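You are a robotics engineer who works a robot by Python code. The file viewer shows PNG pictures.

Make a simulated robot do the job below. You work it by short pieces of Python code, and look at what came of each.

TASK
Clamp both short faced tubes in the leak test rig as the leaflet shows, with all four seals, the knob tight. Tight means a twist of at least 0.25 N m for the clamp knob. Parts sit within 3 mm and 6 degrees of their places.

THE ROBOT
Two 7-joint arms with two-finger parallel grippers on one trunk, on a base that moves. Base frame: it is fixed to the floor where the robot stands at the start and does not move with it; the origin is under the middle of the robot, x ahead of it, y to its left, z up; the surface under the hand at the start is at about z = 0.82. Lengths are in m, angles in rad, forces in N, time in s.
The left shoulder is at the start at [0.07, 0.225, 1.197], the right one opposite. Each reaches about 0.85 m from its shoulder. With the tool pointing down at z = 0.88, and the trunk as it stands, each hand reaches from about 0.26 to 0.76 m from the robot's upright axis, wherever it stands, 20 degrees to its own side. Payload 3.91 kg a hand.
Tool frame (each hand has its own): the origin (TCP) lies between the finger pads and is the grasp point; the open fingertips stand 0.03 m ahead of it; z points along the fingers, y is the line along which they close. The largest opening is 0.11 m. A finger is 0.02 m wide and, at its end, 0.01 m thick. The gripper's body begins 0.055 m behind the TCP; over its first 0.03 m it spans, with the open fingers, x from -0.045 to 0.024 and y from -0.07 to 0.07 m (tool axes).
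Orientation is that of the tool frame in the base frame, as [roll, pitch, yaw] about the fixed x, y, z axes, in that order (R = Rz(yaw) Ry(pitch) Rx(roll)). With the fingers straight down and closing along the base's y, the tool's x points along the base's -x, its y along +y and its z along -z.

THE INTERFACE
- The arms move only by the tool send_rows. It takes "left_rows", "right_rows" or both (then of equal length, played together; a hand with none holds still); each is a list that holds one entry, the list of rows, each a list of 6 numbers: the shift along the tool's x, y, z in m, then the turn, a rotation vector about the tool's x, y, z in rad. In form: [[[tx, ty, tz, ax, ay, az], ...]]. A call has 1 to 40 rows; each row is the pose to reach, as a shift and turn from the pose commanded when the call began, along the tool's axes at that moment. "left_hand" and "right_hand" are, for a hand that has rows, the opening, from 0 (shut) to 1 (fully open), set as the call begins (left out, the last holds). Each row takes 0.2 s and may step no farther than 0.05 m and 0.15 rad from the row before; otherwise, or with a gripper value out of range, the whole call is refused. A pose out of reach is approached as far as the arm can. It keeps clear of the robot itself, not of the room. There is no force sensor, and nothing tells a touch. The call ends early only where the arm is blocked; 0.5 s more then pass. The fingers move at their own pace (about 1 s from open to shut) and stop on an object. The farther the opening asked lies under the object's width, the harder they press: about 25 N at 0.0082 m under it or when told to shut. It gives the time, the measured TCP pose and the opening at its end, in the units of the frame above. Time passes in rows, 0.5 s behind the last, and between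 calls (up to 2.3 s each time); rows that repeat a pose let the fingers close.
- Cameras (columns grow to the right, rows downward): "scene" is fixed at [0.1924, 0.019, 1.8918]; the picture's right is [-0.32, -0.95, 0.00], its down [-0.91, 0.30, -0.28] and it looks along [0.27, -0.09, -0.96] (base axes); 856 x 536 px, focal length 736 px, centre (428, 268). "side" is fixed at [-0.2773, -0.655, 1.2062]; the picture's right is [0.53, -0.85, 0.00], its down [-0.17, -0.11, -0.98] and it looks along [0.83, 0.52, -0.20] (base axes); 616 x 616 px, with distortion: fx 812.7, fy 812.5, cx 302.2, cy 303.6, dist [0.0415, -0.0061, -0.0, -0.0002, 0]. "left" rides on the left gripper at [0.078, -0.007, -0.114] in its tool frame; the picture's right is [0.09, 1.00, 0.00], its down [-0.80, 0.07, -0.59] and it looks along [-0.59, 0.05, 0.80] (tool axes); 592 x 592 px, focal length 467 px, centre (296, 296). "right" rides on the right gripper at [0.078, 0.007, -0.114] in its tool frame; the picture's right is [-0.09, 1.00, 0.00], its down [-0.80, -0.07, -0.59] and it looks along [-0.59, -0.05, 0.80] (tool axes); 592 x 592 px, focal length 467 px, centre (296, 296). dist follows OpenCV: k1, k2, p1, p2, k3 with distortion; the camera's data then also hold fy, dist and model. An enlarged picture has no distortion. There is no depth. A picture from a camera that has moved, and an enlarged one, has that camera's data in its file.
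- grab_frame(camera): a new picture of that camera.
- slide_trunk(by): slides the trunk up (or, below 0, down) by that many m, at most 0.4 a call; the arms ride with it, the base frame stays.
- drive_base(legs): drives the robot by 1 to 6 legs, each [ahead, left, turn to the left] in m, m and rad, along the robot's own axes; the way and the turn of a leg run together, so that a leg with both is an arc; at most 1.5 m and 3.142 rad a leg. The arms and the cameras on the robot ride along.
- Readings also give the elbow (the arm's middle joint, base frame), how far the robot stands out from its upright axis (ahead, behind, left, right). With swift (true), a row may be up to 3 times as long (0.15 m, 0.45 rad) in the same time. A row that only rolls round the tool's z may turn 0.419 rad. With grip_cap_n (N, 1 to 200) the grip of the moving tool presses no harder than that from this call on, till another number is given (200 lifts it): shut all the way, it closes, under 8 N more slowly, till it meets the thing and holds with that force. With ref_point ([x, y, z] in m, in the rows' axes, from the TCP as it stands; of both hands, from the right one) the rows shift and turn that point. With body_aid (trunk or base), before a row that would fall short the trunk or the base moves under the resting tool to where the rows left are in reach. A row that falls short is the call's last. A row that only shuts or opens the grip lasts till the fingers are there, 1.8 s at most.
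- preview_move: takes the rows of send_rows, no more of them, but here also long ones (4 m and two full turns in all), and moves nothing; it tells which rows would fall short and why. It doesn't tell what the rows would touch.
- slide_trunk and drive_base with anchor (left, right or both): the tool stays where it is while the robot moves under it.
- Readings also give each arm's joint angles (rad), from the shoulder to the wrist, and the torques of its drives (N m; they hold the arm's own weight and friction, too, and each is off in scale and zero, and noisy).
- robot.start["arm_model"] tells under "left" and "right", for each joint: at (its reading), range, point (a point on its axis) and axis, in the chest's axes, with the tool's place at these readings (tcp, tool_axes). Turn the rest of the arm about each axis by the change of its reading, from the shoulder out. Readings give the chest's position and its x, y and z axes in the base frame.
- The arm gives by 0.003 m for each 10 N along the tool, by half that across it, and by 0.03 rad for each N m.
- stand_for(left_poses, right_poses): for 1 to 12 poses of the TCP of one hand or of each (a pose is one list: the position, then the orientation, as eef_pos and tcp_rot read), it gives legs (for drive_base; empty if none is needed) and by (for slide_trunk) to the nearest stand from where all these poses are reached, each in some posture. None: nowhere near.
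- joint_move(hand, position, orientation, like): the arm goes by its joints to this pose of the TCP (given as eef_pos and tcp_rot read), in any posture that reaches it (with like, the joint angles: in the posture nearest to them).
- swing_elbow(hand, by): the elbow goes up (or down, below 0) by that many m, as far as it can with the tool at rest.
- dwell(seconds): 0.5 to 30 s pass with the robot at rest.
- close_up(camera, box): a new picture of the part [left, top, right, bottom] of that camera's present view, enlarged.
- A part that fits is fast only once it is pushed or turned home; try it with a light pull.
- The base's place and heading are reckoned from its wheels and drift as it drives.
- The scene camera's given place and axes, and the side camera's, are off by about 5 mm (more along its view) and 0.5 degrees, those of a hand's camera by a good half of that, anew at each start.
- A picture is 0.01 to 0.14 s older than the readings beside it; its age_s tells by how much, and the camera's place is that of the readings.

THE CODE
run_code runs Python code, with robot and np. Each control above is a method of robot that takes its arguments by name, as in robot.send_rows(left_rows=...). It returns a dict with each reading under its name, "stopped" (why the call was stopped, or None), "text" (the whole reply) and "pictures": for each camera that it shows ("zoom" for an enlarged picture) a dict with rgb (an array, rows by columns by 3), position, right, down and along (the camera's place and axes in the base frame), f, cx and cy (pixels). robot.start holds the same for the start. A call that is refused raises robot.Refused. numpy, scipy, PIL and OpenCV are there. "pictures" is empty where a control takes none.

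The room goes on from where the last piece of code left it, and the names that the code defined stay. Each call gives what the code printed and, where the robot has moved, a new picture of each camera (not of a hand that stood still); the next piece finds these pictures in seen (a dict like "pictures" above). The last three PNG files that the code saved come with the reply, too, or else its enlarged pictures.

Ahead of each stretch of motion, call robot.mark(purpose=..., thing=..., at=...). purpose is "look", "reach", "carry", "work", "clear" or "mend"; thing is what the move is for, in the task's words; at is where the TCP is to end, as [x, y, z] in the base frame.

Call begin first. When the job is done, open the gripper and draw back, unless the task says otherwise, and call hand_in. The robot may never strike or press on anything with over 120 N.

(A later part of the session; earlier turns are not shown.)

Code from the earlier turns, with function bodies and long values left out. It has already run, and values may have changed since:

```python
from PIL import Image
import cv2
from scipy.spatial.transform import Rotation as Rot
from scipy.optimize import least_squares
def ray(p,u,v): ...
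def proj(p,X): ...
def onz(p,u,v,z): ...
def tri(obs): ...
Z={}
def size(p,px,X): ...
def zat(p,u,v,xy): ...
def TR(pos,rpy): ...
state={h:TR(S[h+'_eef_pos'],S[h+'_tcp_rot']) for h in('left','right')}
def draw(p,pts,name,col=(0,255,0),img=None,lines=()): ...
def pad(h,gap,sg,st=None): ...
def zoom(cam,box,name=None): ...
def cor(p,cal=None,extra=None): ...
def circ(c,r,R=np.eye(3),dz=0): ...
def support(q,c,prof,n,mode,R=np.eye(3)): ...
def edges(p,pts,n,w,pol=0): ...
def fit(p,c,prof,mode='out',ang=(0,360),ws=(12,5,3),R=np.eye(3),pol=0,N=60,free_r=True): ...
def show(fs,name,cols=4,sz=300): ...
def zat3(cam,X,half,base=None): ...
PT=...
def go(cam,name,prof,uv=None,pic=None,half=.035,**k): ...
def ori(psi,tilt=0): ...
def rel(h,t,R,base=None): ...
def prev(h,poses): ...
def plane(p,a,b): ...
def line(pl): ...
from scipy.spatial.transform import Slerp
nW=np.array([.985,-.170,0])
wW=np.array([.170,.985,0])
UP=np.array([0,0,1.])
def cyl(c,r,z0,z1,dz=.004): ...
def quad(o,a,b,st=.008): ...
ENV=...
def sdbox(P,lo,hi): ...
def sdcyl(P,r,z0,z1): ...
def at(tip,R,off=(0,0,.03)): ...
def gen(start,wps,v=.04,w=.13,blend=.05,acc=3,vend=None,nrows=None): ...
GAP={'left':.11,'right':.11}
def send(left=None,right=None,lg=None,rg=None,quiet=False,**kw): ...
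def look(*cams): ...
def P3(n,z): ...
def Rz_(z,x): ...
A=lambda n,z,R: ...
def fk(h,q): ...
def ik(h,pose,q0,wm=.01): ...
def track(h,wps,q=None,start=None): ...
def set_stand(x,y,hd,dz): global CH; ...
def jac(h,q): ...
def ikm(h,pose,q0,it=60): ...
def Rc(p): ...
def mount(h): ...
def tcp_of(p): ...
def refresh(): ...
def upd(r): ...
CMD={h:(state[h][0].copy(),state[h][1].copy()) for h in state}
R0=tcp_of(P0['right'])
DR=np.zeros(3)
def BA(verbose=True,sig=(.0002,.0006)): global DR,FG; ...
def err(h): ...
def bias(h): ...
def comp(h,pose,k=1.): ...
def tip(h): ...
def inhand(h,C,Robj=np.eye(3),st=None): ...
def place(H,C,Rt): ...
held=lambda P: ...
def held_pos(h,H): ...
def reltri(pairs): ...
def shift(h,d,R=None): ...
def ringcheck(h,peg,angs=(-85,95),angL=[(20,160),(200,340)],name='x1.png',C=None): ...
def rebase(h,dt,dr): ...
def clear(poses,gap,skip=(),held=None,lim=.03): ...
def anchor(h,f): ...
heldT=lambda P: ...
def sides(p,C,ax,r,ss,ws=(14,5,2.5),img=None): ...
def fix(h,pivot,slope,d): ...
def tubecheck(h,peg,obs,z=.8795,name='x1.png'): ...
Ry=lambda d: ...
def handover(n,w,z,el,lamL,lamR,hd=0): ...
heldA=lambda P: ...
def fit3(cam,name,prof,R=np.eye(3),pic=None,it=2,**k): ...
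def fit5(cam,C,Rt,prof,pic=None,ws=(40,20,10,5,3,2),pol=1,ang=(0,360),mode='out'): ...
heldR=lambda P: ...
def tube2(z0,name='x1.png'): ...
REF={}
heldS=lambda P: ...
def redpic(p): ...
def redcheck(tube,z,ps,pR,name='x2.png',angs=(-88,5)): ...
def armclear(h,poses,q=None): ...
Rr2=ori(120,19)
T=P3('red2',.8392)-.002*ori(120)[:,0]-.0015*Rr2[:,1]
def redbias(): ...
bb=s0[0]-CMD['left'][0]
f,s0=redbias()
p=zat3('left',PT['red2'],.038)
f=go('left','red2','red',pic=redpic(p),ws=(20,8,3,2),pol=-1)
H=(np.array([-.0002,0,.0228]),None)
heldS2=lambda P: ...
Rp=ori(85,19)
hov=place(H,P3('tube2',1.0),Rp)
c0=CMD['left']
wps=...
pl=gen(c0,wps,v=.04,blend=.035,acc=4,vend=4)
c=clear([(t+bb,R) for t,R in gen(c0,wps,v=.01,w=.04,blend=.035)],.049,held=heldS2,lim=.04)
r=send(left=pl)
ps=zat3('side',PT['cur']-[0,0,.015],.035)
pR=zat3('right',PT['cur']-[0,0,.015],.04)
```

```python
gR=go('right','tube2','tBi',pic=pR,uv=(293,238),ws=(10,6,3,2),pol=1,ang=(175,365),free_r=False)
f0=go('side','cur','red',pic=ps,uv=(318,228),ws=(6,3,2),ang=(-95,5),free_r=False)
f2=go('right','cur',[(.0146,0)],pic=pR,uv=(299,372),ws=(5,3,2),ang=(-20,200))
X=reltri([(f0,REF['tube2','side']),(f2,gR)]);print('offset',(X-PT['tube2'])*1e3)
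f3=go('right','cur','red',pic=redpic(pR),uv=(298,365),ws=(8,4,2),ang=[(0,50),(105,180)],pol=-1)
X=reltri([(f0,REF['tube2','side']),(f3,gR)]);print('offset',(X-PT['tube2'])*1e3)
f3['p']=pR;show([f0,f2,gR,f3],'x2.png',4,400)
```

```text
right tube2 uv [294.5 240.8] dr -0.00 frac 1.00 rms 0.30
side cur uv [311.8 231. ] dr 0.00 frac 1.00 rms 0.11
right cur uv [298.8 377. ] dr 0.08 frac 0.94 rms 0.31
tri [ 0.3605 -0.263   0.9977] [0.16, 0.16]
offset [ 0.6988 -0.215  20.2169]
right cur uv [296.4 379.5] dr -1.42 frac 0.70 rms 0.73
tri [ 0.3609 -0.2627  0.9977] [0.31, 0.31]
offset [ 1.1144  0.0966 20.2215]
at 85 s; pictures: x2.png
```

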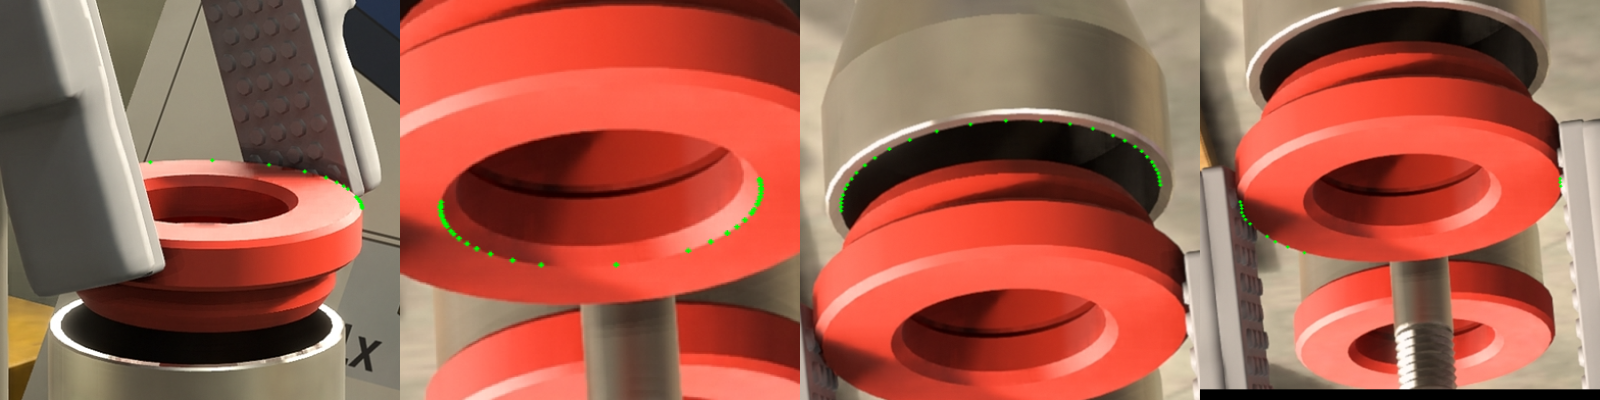

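```python
pl=[shift('left',[-.0007,.0002,-z]) for z in(.002,.005,.0085,.011,.013,.014)]
r=send(left=pl)
look('side');ps=zat3('side',P3('tube2',.982),.035);pR=zat3('right',P3('tube2',.982),.04)
PT['cur']=P3('tube2',.9855);f0=go('side','cur','red',pic=ps,ws=(8,4,2),ang=(-95,5),free_r=False);print('seal top above rim',(zat(cor(ps),*f0['uv'],PT['tube2'][:2])[2]-PT['tube2'][2])*1e3)
Image.fromarray(np.hstack([ps['rgb'][12:604],pR['rgb']])).save('x1.png')
```

```text
left rows 6 pos [ 0.3593 -0.2554  1.0083] err mm [-0.4 -0.4  0.8] rot mrad [2.  0.4 0.8] gap 0.0483 
  q [2.066, 0.211, -1.869, 1.894, -0.895, 0.311, 1.89] tau [12.78, 2.15, 6.62, -3.56, 0.58, 0.21, -0.03] elbow [0.3644, 0.1153, 1.3343]
stopped None clock 86.3 chest [-0.0069, -0.0955, 1.196]
side cur uv [308.6 288. ] dr 0.00 frac 1.00 rms 0.45
seal top above rim 7.802228694485103
at 86 s; pictures: scene, left, side, x1.png
```

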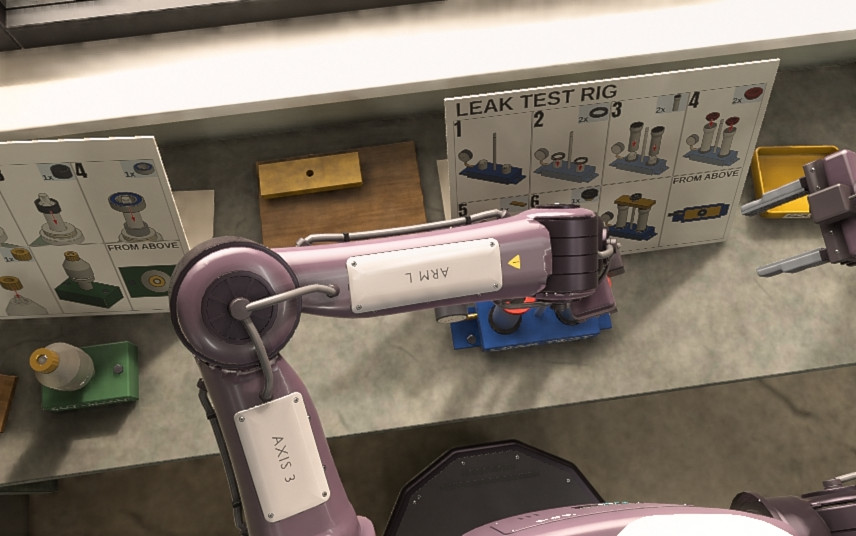

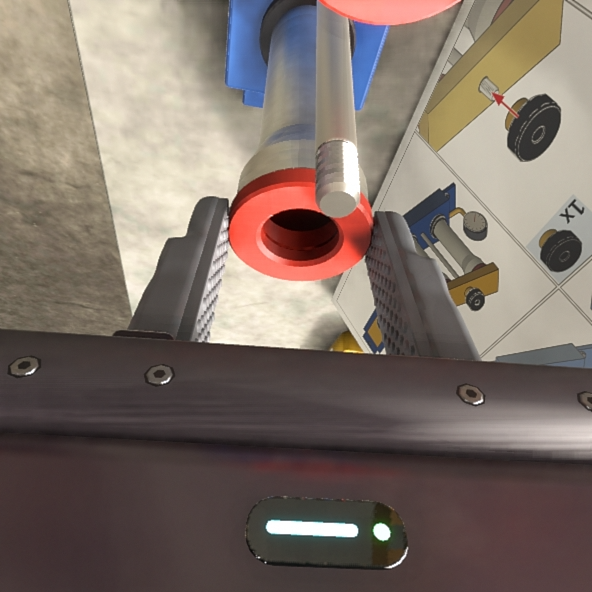

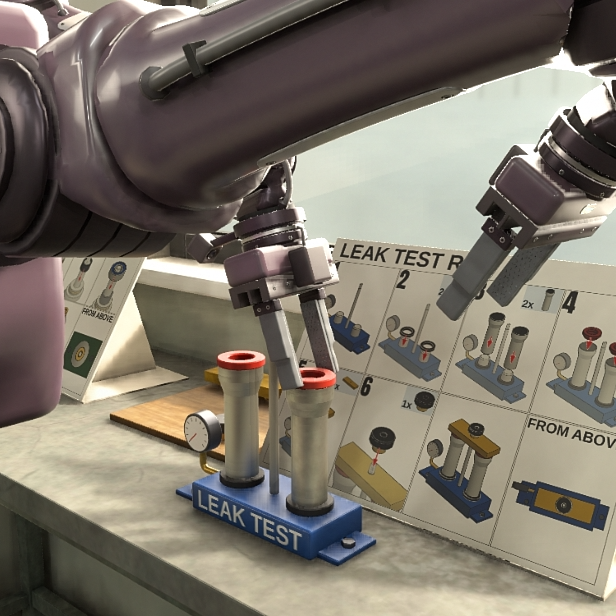

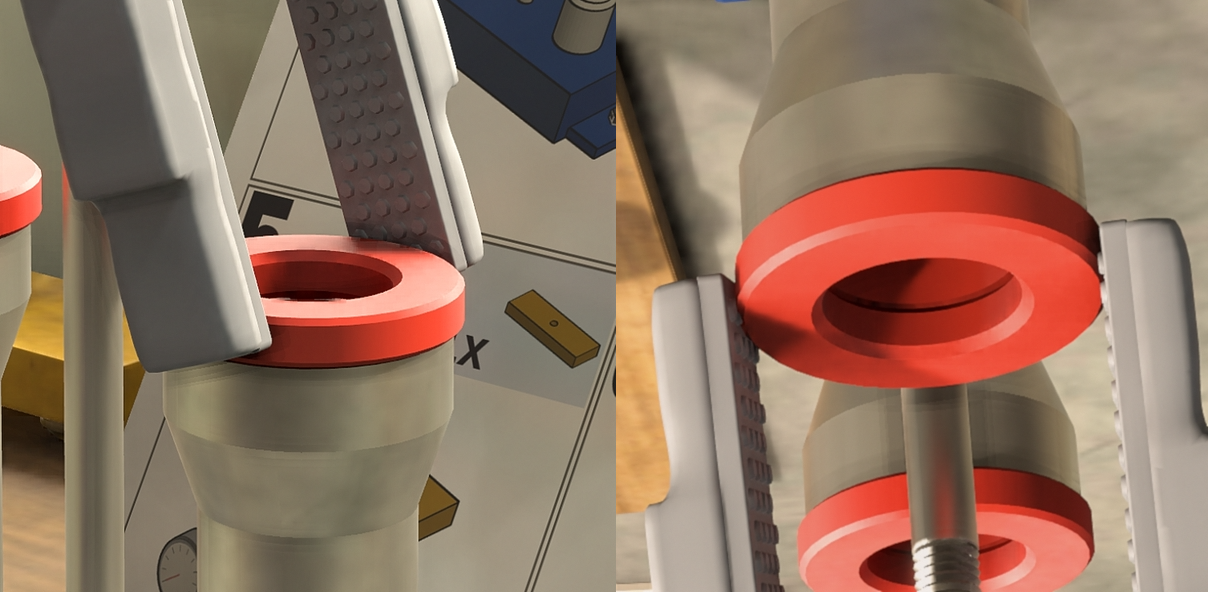

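```python
def plane2(p,a_,b_):
    n,c=plane(p,a_,b_)
    if 'st' in p or p['cam'] in('left','right'):
        Rd=Rot.from_euler('z',DR[2]).as_matrix();n=Rd@n;c=c+n@[DR[0],DR[1],0]
    return n,c
a_,b_,c_=Z['sill_sc'],Z['sill_sd'],Z['sill_l']
print('top');line([plane2(a_,(40,187),(850,88)),plane2(b_,(35,164),(518,247)),plane2(c_,(190,385),(465,440))])
print('bottom');line([plane2(a_,(35,217),(850,118)),plane2(b_,(18,204),(500,292)),plane2(c_,(208,350),(532,416))])
# hand width from the first side close-up
q=cor(Z['sd_grip']);t,R=R0;Rd=Rot.from_euler('z',DR[2]).as_matrix();t=Rd@t+[DR[0],DR[1],0];R=Rd@R
def ontool(u,v,x):
    o,d=ray(q,u,v);o=R.T@(o-t);d=R.T@d;return o+d*(x-o[0])/d[0]
print('rail',ontool(131,250,.021),ontool(441,235,.021),'far',ontool(508,235,-.021))
print('block',ontool(135,170,.019),ontool(506,160,-.019),ontool(300,120,.024),ontool(300,208,.024),ontool(300,280,.021))
```

```text
top
  y 0.2 x,z [0.7689 0.979 ] [-0.0001 -0.     -0.0001]
  y 0.04 x,z [0.7401 0.9786] [0.0001 0.     0.0002]
  y -0.074 x,z [0.7196 0.9784] [0.0003 0.0001 0.0003]
bottom
  y 0.2 x,z [0.7677 0.9519] [-0. -0. -0.]
  y 0.04 x,z [0.7382 0.9528] [-0. -0. -0.]
  y -0.074 x,z [0.7171 0.9535] [-0. -0. -0.]
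rail [ 0.021   0.0558 -0.0649] [ 0.021  -0.0539 -0.0652] far [-0.021  -0.0565 -0.0677]
block [ 0.019   0.0555 -0.0897] [-0.019  -0.056  -0.0899] [ 0.024  -0.0073 -0.1006] [ 0.024  -0.0076 -0.0748] [ 0.021  -0.0062 -0.0537]
at 86 s; pictures: none, as the robot has not moved
```

```python
ENV['tube2']=np.r_[ENV['tube2'],cyl(PT['peg2'],.025,.978,.9855)]
ENV['sill']=np.r_[quad(np.array([.7171,-.074,.952])-.05*wW,.30*wW,.027*UP,.003),quad(np.array([.7171,-.074,.979])-.2*wW,.6*wW,.1*nW)]
Rbr=ori(80.3)@Rot.from_rotvec([np.radians(-2.5),0,0]).as_matrix()
Tb=P3('bridge',.838)-.0025*nW
c0=shift('left',[0,0,.001])
wps=[(c0[0]+[0,0,.075],c0[1]),(np.array([.50,-.06,1.08]),ori(82,8)),at(Tb+UP*.10-.045*nW,Rbr),at(Tb+UP*.036-.004*nW,Rbr)]
pl=gen(c0,wps,v=.045,w=.14,blend=.045,vend=5)
c=clear(gen(c0,wps,v=.01,w=.04,blend=.045),.066,lim=.04);ac=armclear('left',pl);print(len(pl),c,ac,clear([at(Tb+UP*d,Rbr) for d in(.03,.02,.01,0)],.066))
r=robot.preview_move(left_rows=[[rel('left',*p) for p in pl+[at(Tb,Rbr)]]]);print(r['text'])
assert 'every row' in r['text'] and c['sill'][0]>.007 and c['rod'][0]>.012
robot.mark(purpose='clear',thing='second red seal',at=wps[0][0].round(3).tolist())
r=send(left=[c0]*4,lg=.066,quiet=True);print(GAP);assert GAP['left']>.058
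robot.mark(purpose='reach',thing='bridge (yellow clamp bar)',at=at(Tb,Rbr)[0].round(3).tolist())
r=send(left=pl)
f=go('left','bridge','hole',ws=(24,8,3,2),pol=1);s0=anchor('left',f);bb=s0[0]-CMD['left'][0];print('bias',bb*1e3,clear([s0],.066))
look('scene','side');Image.fromarray(zat3('side',[.70,.03,.93],.09)['rgb']).save('x1.png');show([f],'x2.png',1,300)
```

```text
17 {'rod': (0.0319, 'fing'), 'sill': (0.0112, 'body'), 'tube2': (0.0077, 'tip'), 'bridge': (0.0181, 'tip')} ({'sill': (0.041, 'w2')}, array([ 1.87,  0.28, -2.51,  0.98, -0.91,  0.66,  0.82])) {'sill': (0.0072, 'body'), 'bridge': (0.0049, 'tip')}
every row is in reach
{'left': 0.0662, 'right': 0.064}
left rows 17 pos [0.6694 0.0374 0.9032] err mm [-0.1  0.5 -0.8] rot mrad [0.7 3.  4.1] gap 0.0662 
  q [1.785, 0.349, -2.26, 0.93, -1.133, 0.496, 0.649] tau [21.13, -0.14, 4.59, -4.59, 0.12, -0.02, -0.05] elbow [0.3929, 0.1522, 1.2473]
stopped None clock 91.6 chest [-0.0059, -0.0945, 1.1967]
left bridge uv [312.  278.8] dr -0.06 frac 0.92 rms 0.42
bias [-2.0882 -0.9746  0.3232] {'sill': (0.0128, 'body'), 'bridge': (0.0182, 'tip')}
at 92 s; pictures: scene, left, side, x1.png, x2.png
```

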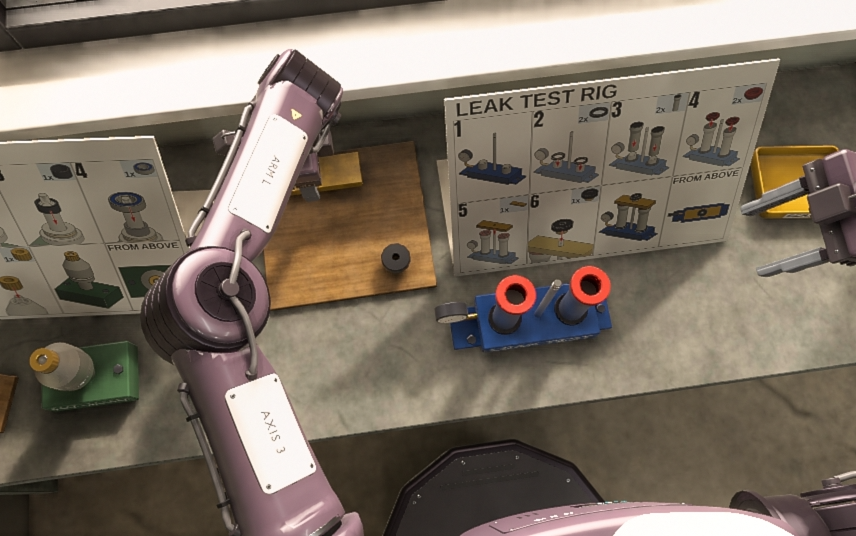

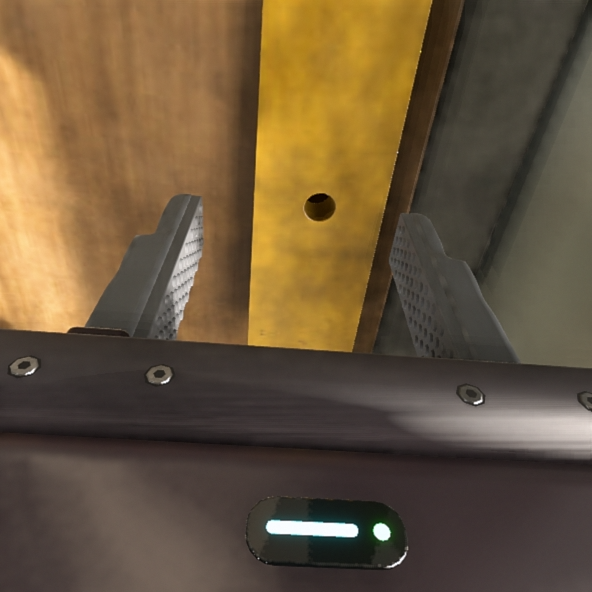

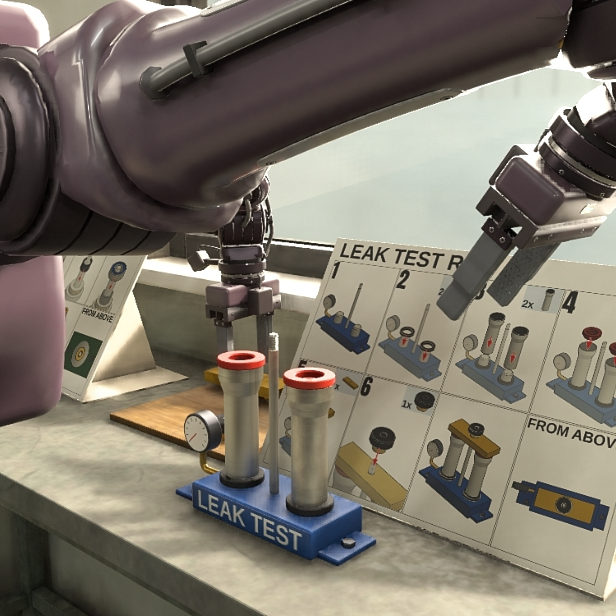

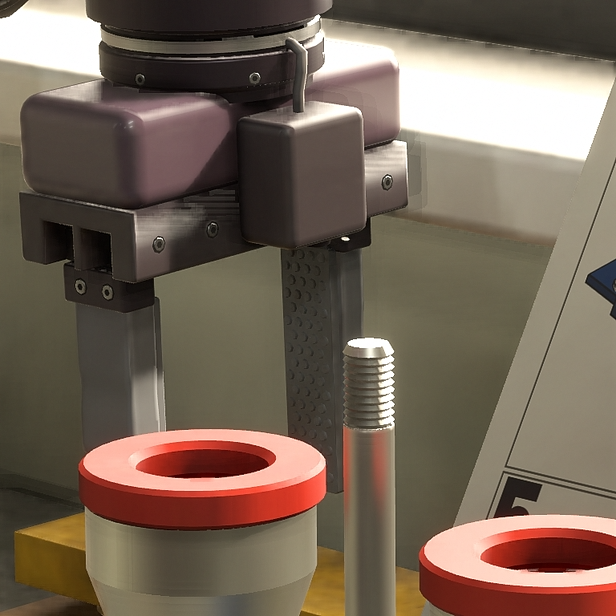

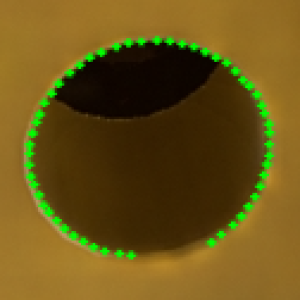

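```python
bb=np.array([-.0015,-.001,-.0005])
pl=[at(Tb+UP*z-nW*k-bb,Rbr) for z,k in((.031,.002),(.022,.0003),(.012,0),(.004,0),(0,0))]
r=send(left=pl)
f=go('left','bridge','hole',ws=(24,8,3,2),pol=1);s0=anchor('left',f);H=inhand('left',PT['bridge'],st=s0);print(H[0],clear([s0],.066))
assert abs(H[0][1])<.0055 and f['frac']>.7
r=send(left=[CMD['left']],lg=0)
p=zat3('left',PT['bridge'],.045);Image.fromarray(p['rgb']).save('x1.png')
```

```text
left rows 5 pos [0.6749 0.0365 0.8667] err mm [-0.1 -0.7 -1.7] rot mrad [1.  0.1 3.1] gap 0.0662 
  q [1.696, 0.319, -2.241, 0.836, -1.112, 0.476, 0.616] tau [21.25, 0.21, 4.26, -4.31, 0.16, -0.06, -0.03] elbow [0.3963, 0.1407, 1.2129]
stopped None clock 92.8 chest [-0.0057, -0.0951, 1.1923]
left bridge uv [311.  281.8] dr -0.13 frac 0.95 rms 0.40
[0.001  0.0037 0.0105] {'sill': (0.0086, 'body'), 'bridge': (0.0045, 'tip')}
left rows 1 pos [0.6746 0.0375 0.8657] err mm [-0.4  0.3 -2.7] rot mrad [0.9 4.1 2.9] gap 0.0501 
  q [1.695, 0.316, -2.243, 0.829, -1.114, 0.48, 0.614] tau [21.64, 0.26, 3.75, -4.75, -0.04, -0.18, -0.09] elbow [0.396, 0.1421, 1.2179]
stopped None clock 94.1 chest [-0.0057, -0.0951, 1.1923]
at 94 s; pictures: scene, left, side, x1.png
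```

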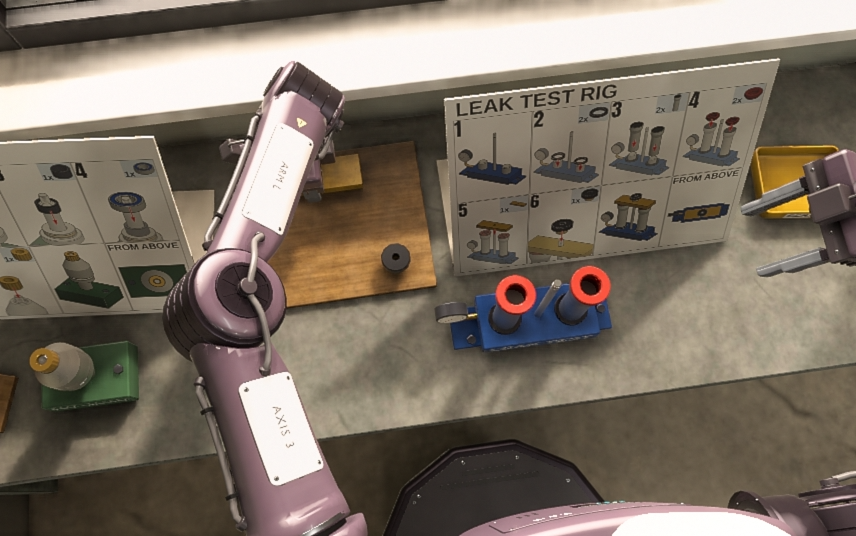

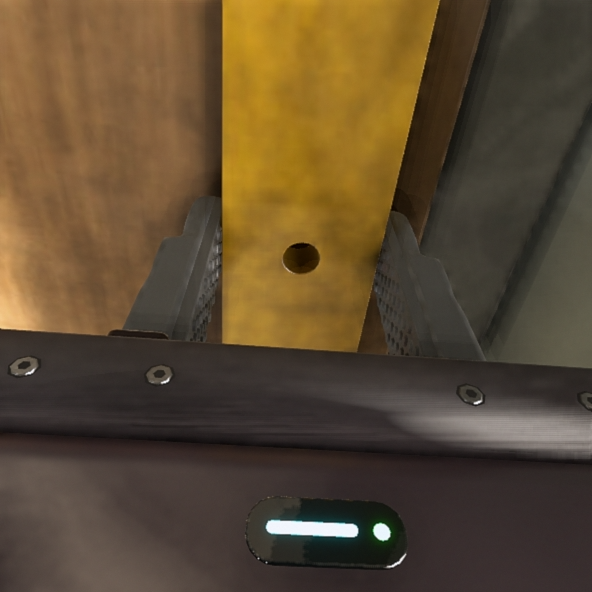

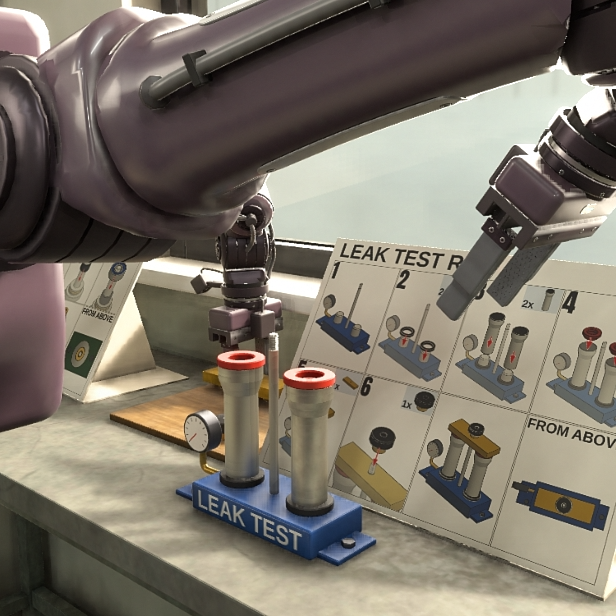

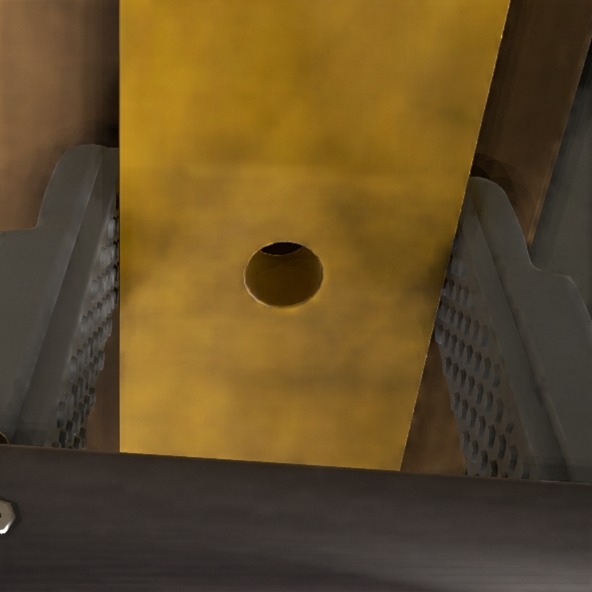

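```python
H=(np.array([.001,0,.0105]),None);ENV.pop('bridge')
heldB=lambda P:sdbox(P,[-.076,-.026,.01],[.076,.026,.039])
Rb=ori(79.7)@Rot.from_rotvec([np.radians(-1),0,0]).as_matrix()
hov=place(H,P3('rod',1.0425),Rb);c0=CMD['left']
wps=[(c0[0]+[0,0,.022]-.006*nW,c0[1]),(c0[0]+[0,0,.09]-.075*nW,c0[1]),(np.array([.46,-.05,1.08]),Rb),(hov[0]+[0,0,.032],Rb),hov]
pl=gen(c0,wps,v=.04,blend=.04,acc=4,vend=4)
c=clear(gen(c0,wps,v=.01,w=.04,blend=.04),.05,held=heldB,lim=.05);print(len(pl),c)
r=robot.preview_move(left_rows=[[rel('left',*p) for p in pl]]);print(r['text'])
assert 'every row' in r['text'] and c['sill'][0]>.005 and c.get('leafR',(1,))[0]>.02
robot.mark(purpose='carry',thing='bridge (yellow clamp bar)',at=(hov[0]-[0,0,.041]).round(3).tolist())
r=send(left=pl)
look('side');PT['cur']=P3('rod',1.0425)
ps=zat3('side',P3('rod',1.015),.075);pR=zat3('right',P3('rod',1.015),.055)
Image.fromarray(np.hstack([ps['rgb'][12:604],pR['rgb']])).save('x1.png')
```

```text
17 {'leafL': (0.0484, 'cam'), 'sill': (0.0077, 'body'), 'tube1': (0.0281, 'held'), 'rod': (-0.0041, 'held'), 'tube2': (0.0281, 'held')}
every row is in reach
left rows 17 pos [ 0.3667 -0.2179  1.0503] err mm [-0.9 -1.2 -2.7] rot mrad [-0.3  4.  -0.6] gap 0.0501 
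  q [2.278, 0.063, -1.888, 1.775, -1.154, 0.62, 1.735] tau [14.45, 5.15, 6.25, -6.0, 0.04, 0.11, -0.15] elbow [0.3264, 0.0742, 1.3841]
stopped None clock 98.0 chest [-0.0071, -0.0958, 1.1933]
at 98 s; pictures: scene, left, side, x1.png
```

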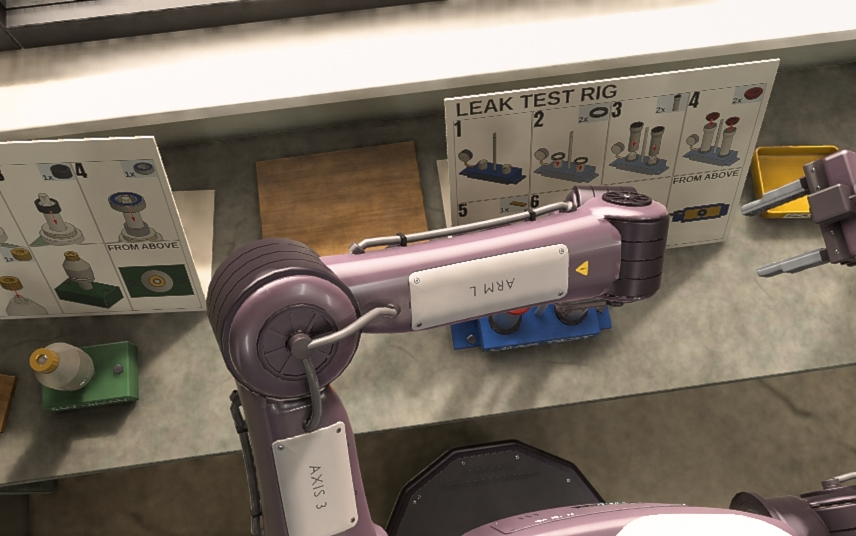

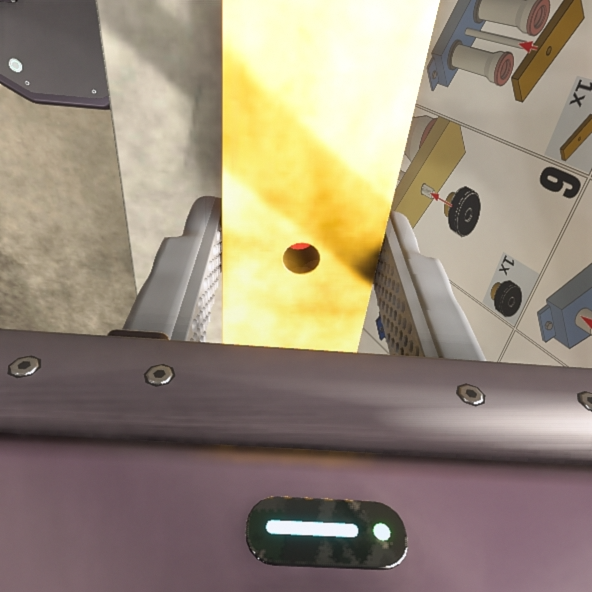

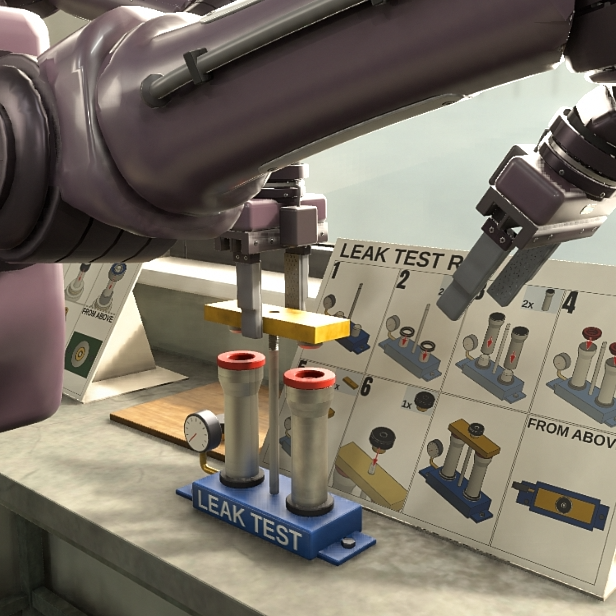

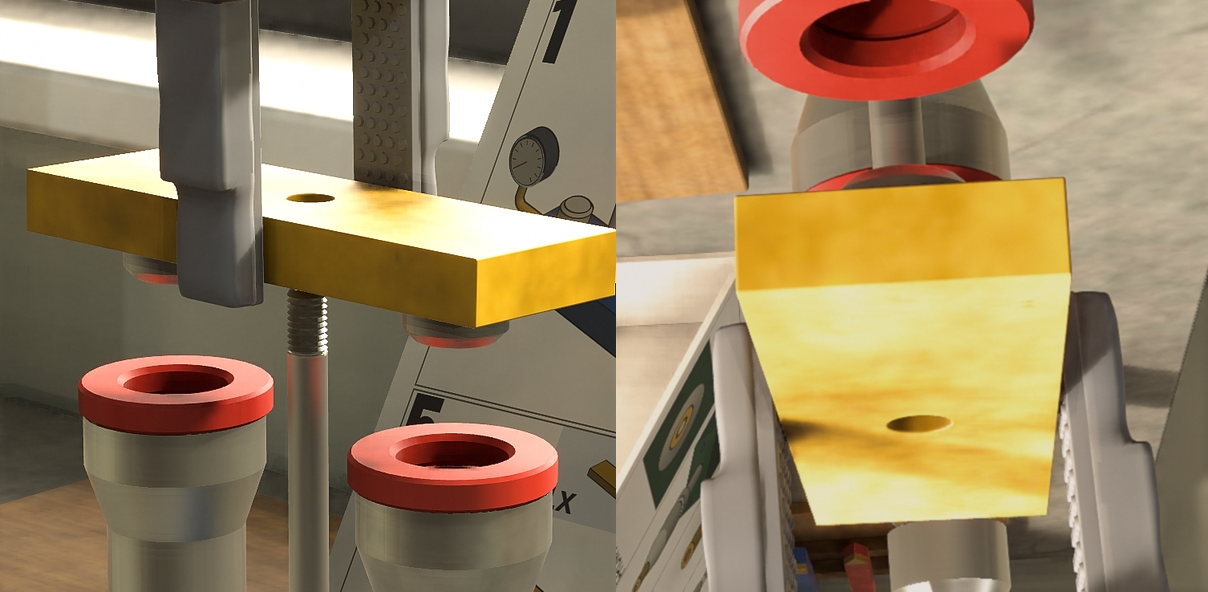

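```python
PT['seal2']=P3('tube2',.9854);PT['seal1']=P3('tube1',.9854)
def refR():
    g=go('right','seal2',[(.0146,0)],ws=(24,8,3,2),ang=(-20,200));return g
gR=go('right','seal2','red',pic=redpic(zat3('right',PT['seal2'],.035)),ws=(24,8,3,2),ang=(0,180),pol=-1)
gR2=go('right','seal2',[(.0146,0)],uv=gR['uv'],pic=zat3('right',PT['seal2'],.035),ws=(5,3,2),ang=(-20,200))
print((gR['C']-PT['seal2'])*1e3,(gR2['C']-PT['seal2'])*1e3)
hs=go('side','cur','hole',uv=(311,210),pic=ps,ws=(4,2),pol=1);hr=go('right','cur','hole',uv=(303,423),pic=pR,ws=(4,2),pol=1)
hs2=go('side','cur','hole',ws=(20,6,2),pol=1);hr2=go('right','cur','hole',ws=(24,6,2),pol=1)
for g_ in(gR2,):
    X=reltri([(hs2,REF['rod','side']),(hr2,g_)]);print('hole - rod',(X-PT['rod'])*1e3)
dR=PT['seal2']-gR2['C'];dS=PT['rod']-REF['rod','side']['C']
def bpose(obs,X0):
    ew=np.array([np.cos(np.radians(79.7)),np.sin(np.radians(79.7)),0]);en=np.cross(ew,UP)
    def res(x):
        R=Rot.from_rotvec(x[3:6]).as_matrix();r=[]
        for p,dd,(sn,sw,sz),uv in obs:
            q=cor(p);P=X0+x[:3]+R@(sn*en*x[6]+sw*ew*x[7]-sz*UP*.016)-dd
            r.append((proj(q,P)-uv)*((P-q['position'])@q['along'])/q['f']*1e3)
        return np.concatenate(r)
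    s=least_squares(res,[0,0,0,0,0,0,.025,.075],x_scale=1e-3);x=s.x
    print('centre - rod',(X0+x[:3]-PT['rod'])*1e3,'roll/pitch/yaw deg',np.degrees([x[3:6]@ew,x[3:6]@en,x[5]]).round(2),x[6:],'res',np.abs(s.fun).max().round(2));return X0+x[:3],x[3:6]
obs=[(ps,dS,(-1,1,0),(27,181)),(ps,dS,(-1,1,1),(27,242)),(ps,dS,(-1,-1,0),(477,271)),(ps,dS,(-1,-1,1),(476,339)),(hs2['p'],dS,(0,0,0),hs2['uv']),(hr2['p'],dR,(0,0,0),hr2['uv']),
 (pR,dR,(1,-1,1),(119,195)),(pR,dR,(-1,-1,1),(450,177)),(pR,dR,(1,-1,0),(120,290)),(pR,dR,(-1,-1,0),(456,273)),(pR,dR,(1,1,0),(200,526)),(pR,dR,(-1,1,0),(430,515))]
Xb,rv=bpose(obs,PT['cur'])
show([gR2,hs2,hr2],'x2.png',3,400)
```

```text
right seal2 uv [292.9 299. ] dr -0.11 frac 0.97 rms 0.41
right seal2 uv [293.6 298.3] dr 0.39 frac 0.97 rms 0.08
[0.2094 0.0645 0.3695] [ 0.2569  0.798  -0.0764]
side cur uv [310.7 210.4] dr -0.38 frac 1.00 rms 0.21
right cur uv [302.6 423.9] dr -0.37 frac 1.00 rms 0.19
side cur uv [311.6 325.5] dr -0.23 frac 0.98 rms 0.29
right cur uv [290.1 279.7] dr -0.17 frac 0.95 rms 0.31
tri [ 0.3682 -0.2166  1.0396] [0.23, 0.23]
hole - rod [ 0.2503 -0.8992 22.2233]
centre - rod [ 0.0821 -1.2122 22.5613] roll/pitch/yaw deg [ 1.36  0.01 -0.12] [0.025  0.0758] res 0.49
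at 98 s; pictures: x2.png
```

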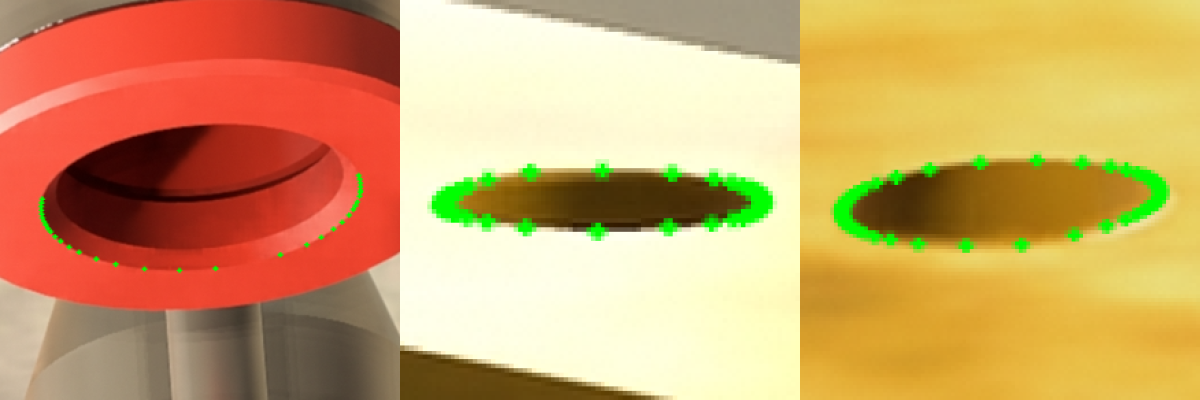

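```python
u,o=sides(pR,P3('rod',.975),UP,.005,[0,.002,.004],ws=(8,3));print('seal ref along u',(-dR@u)*1e3)
du=o[:,1].mean()-(-dR@u);print('rod vs seal ref',du*1e3)
off=np.array([.0002,-.001,0])
A_=np.array([u[:2],[.56,-.83]]);off[:2]+=np.linalg.solve(A_,[-du,0]);print('offset used',off*1e3)
Rr_=Rot.from_rotvec(-rv).as_matrix();t,R=CMD['left']
g=(Xb+Rr_@(t-Xb)-off,Rr_@R)
pl=[(g[0]*k+t*(1-k)-[0,0,z],Slerp([0,1],Rot.from_matrix([R,g[1]]))(k).as_matrix()) for k,z in((.6,.001),(1,.003),(1,.005),(1,.0075),(1,.0095))]
r=send(left=pl)
look('side');PT['cur']=P3('rod',1.030)
ps=zat3('side',P3('rod',1.01),.075);pR=zat3('right',P3('rod',1.01),.055)
hs2=go('side','cur','hole',ws=(20,6,2),pol=1);hr2=go('right','cur','hole',ws=(24,6,2),pol=1)
gR2=go('right','seal2',[(.015,0)],ws=(14,5,3,2),ang=(-20,200))
X=reltri([(hs2,REF['rod','side']),(hr2,gR2)]);print('hole - rod',(X-PT['rod'])*1e3)
Image.fromarray(np.hstack([ps['rgb'][12:604],pR['rgb']])).save('x1.png')
```

```text
right u [ 0.98 -0.19  0.  ] off [1.03 0.74 0.73] dr [-0.24  0.06  0.06] 
seal ref along u 0.09960784645785922
rod vs seal ref 0.732154740646694
offset used [-0.6588 -1.5794  0.    ]
left rows 5 pos [ 0.3671 -0.2155  1.0428] err mm [-0.8 -0.5 -0.6] rot mrad [-4.1  2.6 -2.5] gap 0.0501 
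  q [2.265, 0.073, -1.89, 1.808, -1.143, 0.567, 1.754] tau [13.85, 5.42, 6.51, -5.47, -0.17, 0.0, -0.11] elbow [0.3292, 0.0784, 1.3831]
stopped None clock 99.4 chest [-0.007, -0.0958, 1.1933]
side cur uv [302.4 299. ] dr -0.20 frac 1.00 rms 0.55
right cur uv [289.2 309.3] dr -0.17 frac 0.92 rms 0.55
right seal2 uv [295.4 298. ] dr -0.05 frac 0.97 rms 0.14
tri [ 0.3689 -0.2142  1.031 ] [0.21, 0.21]
hole - rod [ 0.9686  1.4817 13.6243]
at 99 s; pictures: scene, left, side, x1.png
```

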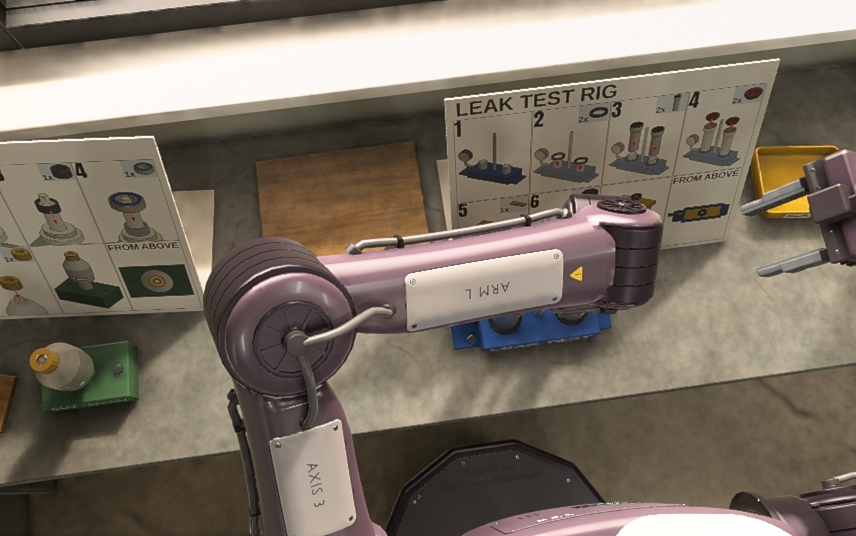

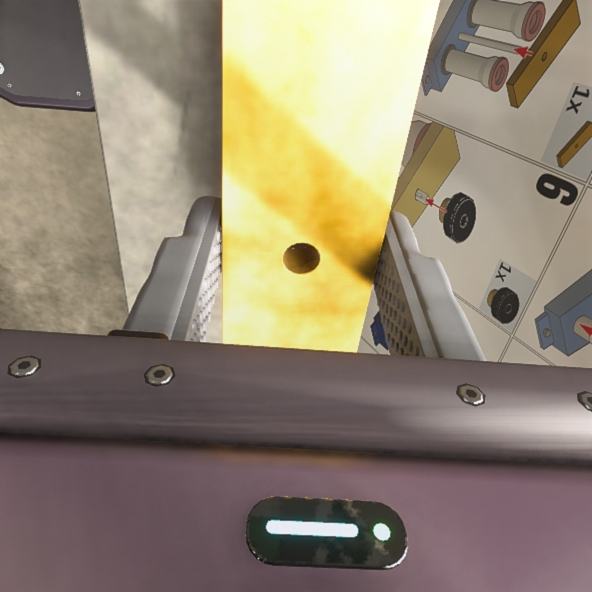

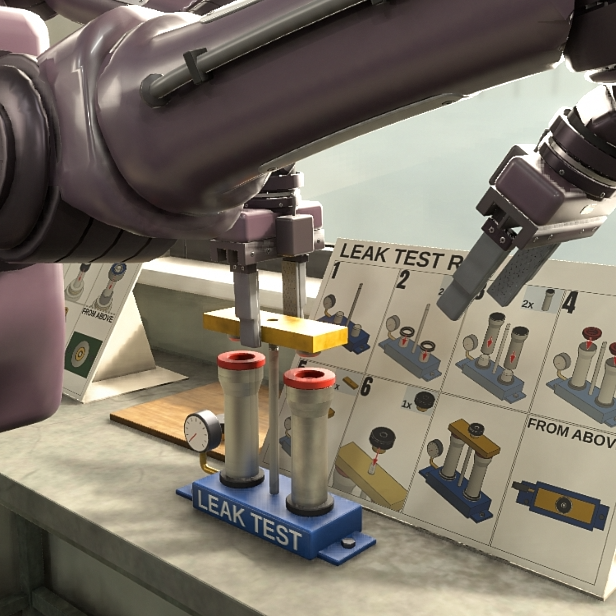

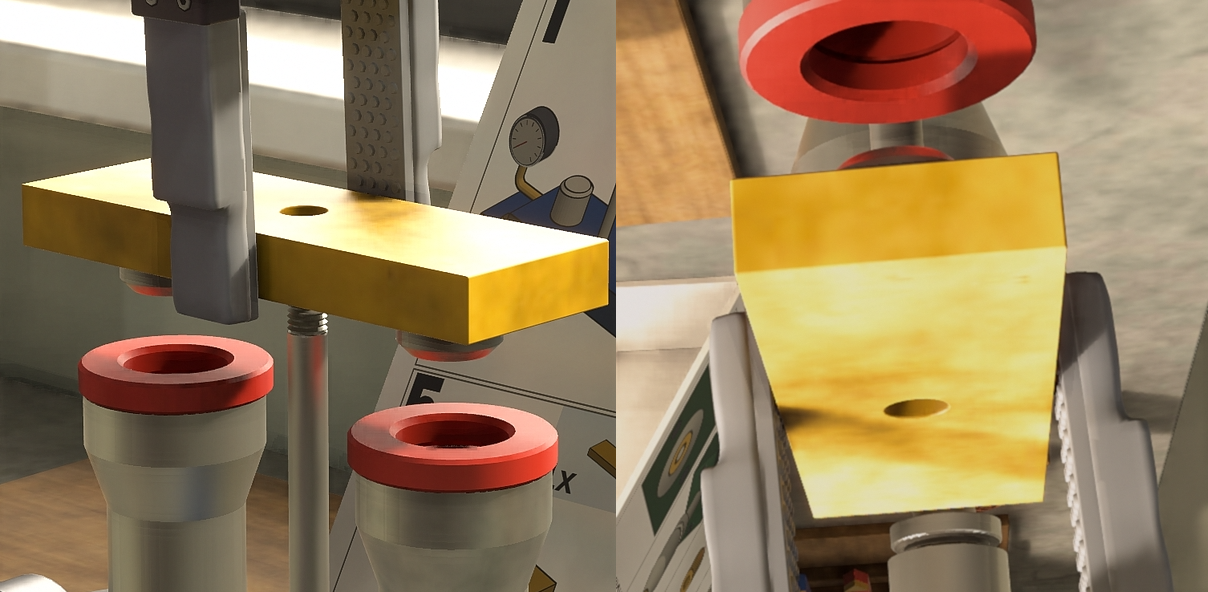

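```python
dR=PT['seal2']-gR2['C']
u,o=sides(pR,P3('rod',.974),UP,.005,[-.001,0,.001],ws=(8,3));print('seal ref along u',(-dR@u)*1e3)
obs=[(ps,dS,(-1,1,0),(22,196)),(ps,dS,(-1,1,1),(23,258)),(ps,dS,(-1,-1,0),(469,289)),(ps,dS,(-1,-1,1),(468,355)),(ps,dS,(1,-1,0),(608,252)),(ps,dS,(1,-1,1),(607,316)),(hs2['p'],dS,(0,0,0),hs2['uv']),(hr2['p'],dR,(0,0,0),hr2['uv']),
 (pR,dR,(1,-1,1),(114,181)),(pR,dR,(-1,-1,1),(442,152)),(pR,dR,(1,-1,0),(120,274)),(pR,dR,(-1,-1,0),(451,247)),(pR,dR,(1,1,0),(198,519)),(pR,dR,(-1,1,0),(427,501))]
Xb,rv=bpose(obs,PT['cur'])
```

```text
right u [ 0.98 -0.19  0.  ] off [-0.42 -0.09  0.78] dr [-0.41  0.94  0.1 ] [0. 0. 1.]
seal ref along u 0.15487539419981108
centre - rod [ 0.8166  1.5314 13.7609] roll/pitch/yaw deg [-0.26 -0.19 -0.09] [0.0249 0.0756] res 0.53
at 99 s; pictures: none, as the robot has not moved
```

```python
d=np.array([-.0003,-.0011,0]);dz=Xb[2]-1.0014+.0015;print(dz)
pl=[shift('left',d*min(1,k*8)+[0,0,-dz*k]) for k in(.07,.2,.38,.55,.68,.8,.9,.97,1)]
r=send(left=pl)
look('side');PT['cur']=P3('rod',1.0014)
ps=zat3('side',P3('rod',1.0),.075);pR=zat3('right',P3('rod',1.0),.055);pL=zat3('left',P3('rod',1.005),.03)
Image.fromarray(np.hstack([ps['rgb'][12:604],pR['rgb'],pL['rgb']])).save('x1.png')
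```

```text
0.031233486598472415
left rows 9 pos [ 0.3669 -0.217   1.0114] err mm [-0.7 -0.9 -0.9] rot mrad [-0.7  0.4 -1.9] gap 0.0501 
  q [2.204, 0.051, -1.92, 1.81, -1.117, 0.499, 1.772] tau [13.99, 3.46, 6.63, -4.6, -0.09, 0.16, -0.03] elbow [0.3387, 0.0697, 1.3673]
stopped None clock 101.5 chest [-0.0069, -0.0957, 1.1933]
at 102 s; pictures: scene, left, side, x1.png
```

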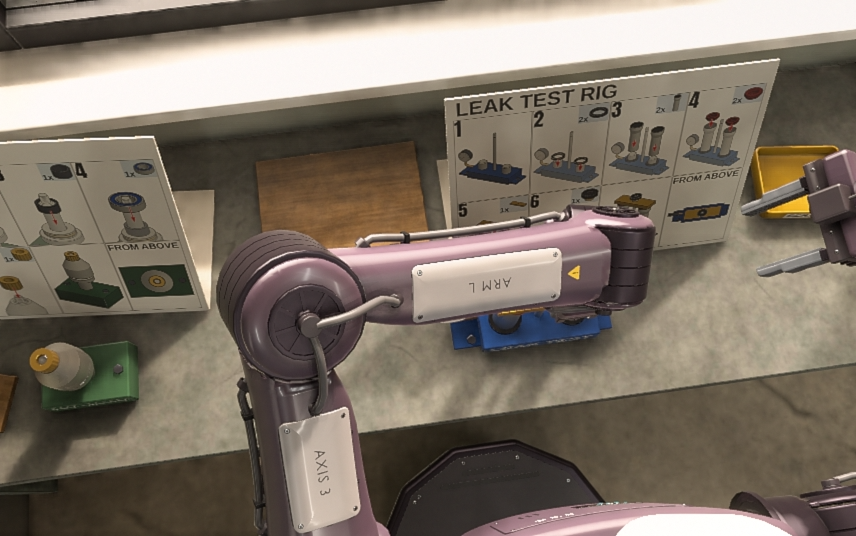

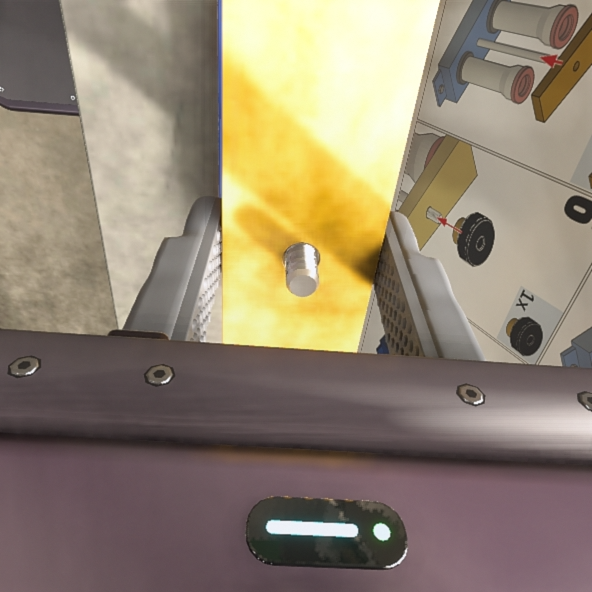

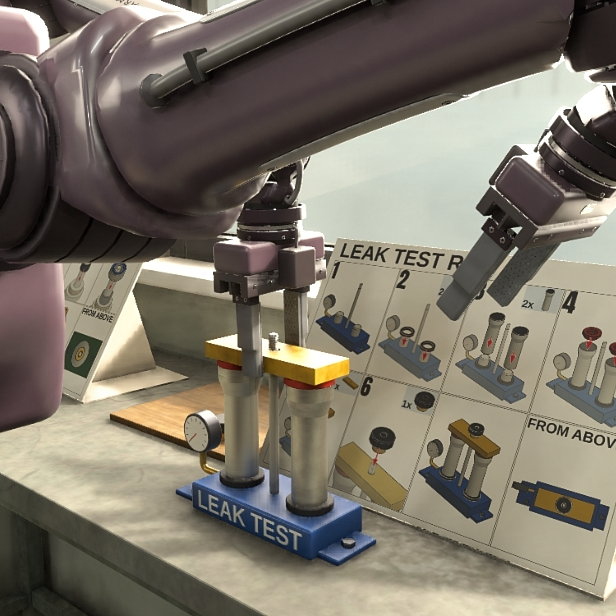

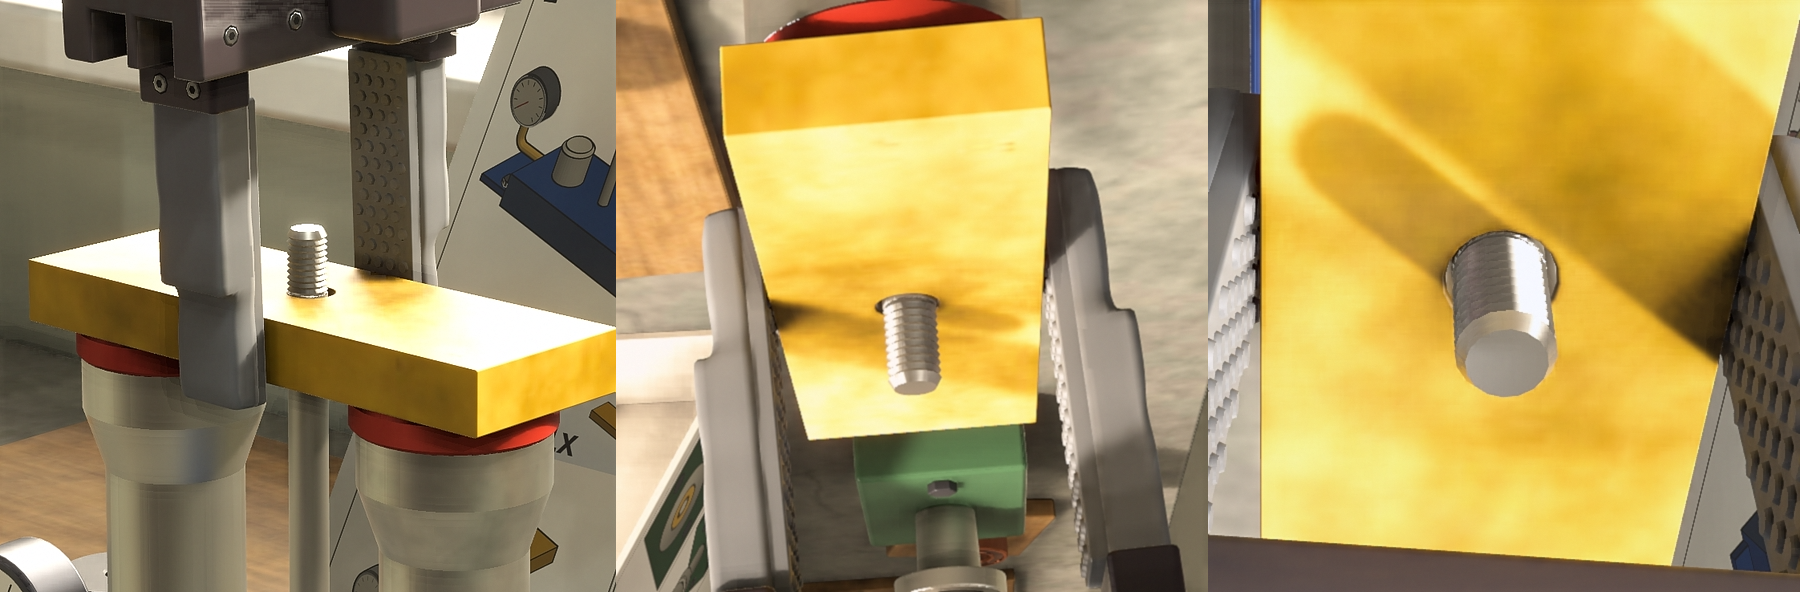

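```python
p=Z['sc_t4'];q=cor(p)
an=np.radians(np.arange(0,360,1.5));C=PT['knob']+[0,0,-.0018]
pts=proj(q,C+.0213*np.stack([np.cos(an),np.sin(an),0*an],1))-.5;c_=proj(q,C)-.5
n=(pts-c_)/np.linalg.norm(pts-c_,axis=1)[:,None];e,ok=edges(p,pts,n,7,1)
rad=np.array([np.linalg.norm((onz(q,*(x+.5),C[2])-C)[:2]) for x in e])
sel=ok&((an<np.radians(70))|(an>np.radians(265)))
for k in(10,12,14,16):
    A_=np.stack([np.ones(sel.sum()),np.cos(an[sel]),np.sin(an[sel]),np.cos(k*an[sel]),np.sin(k*an[sel])],1);s=np.linalg.lstsq(A_,rad[sel],rcond=None)[0]
    print(k,(s*1e3).round(2),'amp',round(np.hypot(s[3],s[4])*1e3,3),'vertex at',(np.degrees(np.arctan2(s[4],s[3]))/k)%(360/k))
im=p['rgb'].copy()
for x in e[sel]: cv2.circle(im,(int(round(x[0])),int(round(x[1]))),1,(0,255,0),-1)
u,v=c_.astype(int);Image.fromarray(im[v-130:v+130,u-130:u+130]).resize((780,780),Image.LANCZOS).save('x1.png')
```

```text
10 [21.56 -0.34  0.25  0.    0.05] amp 0.054 vertex at 8.635071273920818
12 [21.46 -0.22  0.22  0.11  0.29] amp 0.312 vertex at 5.765413975710288
14 [21.55 -0.33  0.25  0.01  0.01] amp 0.017 vertex at 3.6482847774454377
16 [21.55 -0.33  0.25 -0.02 -0.01] amp 0.02 vertex at 12.256029472610086
at 102 s; pictures: x1.png
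```

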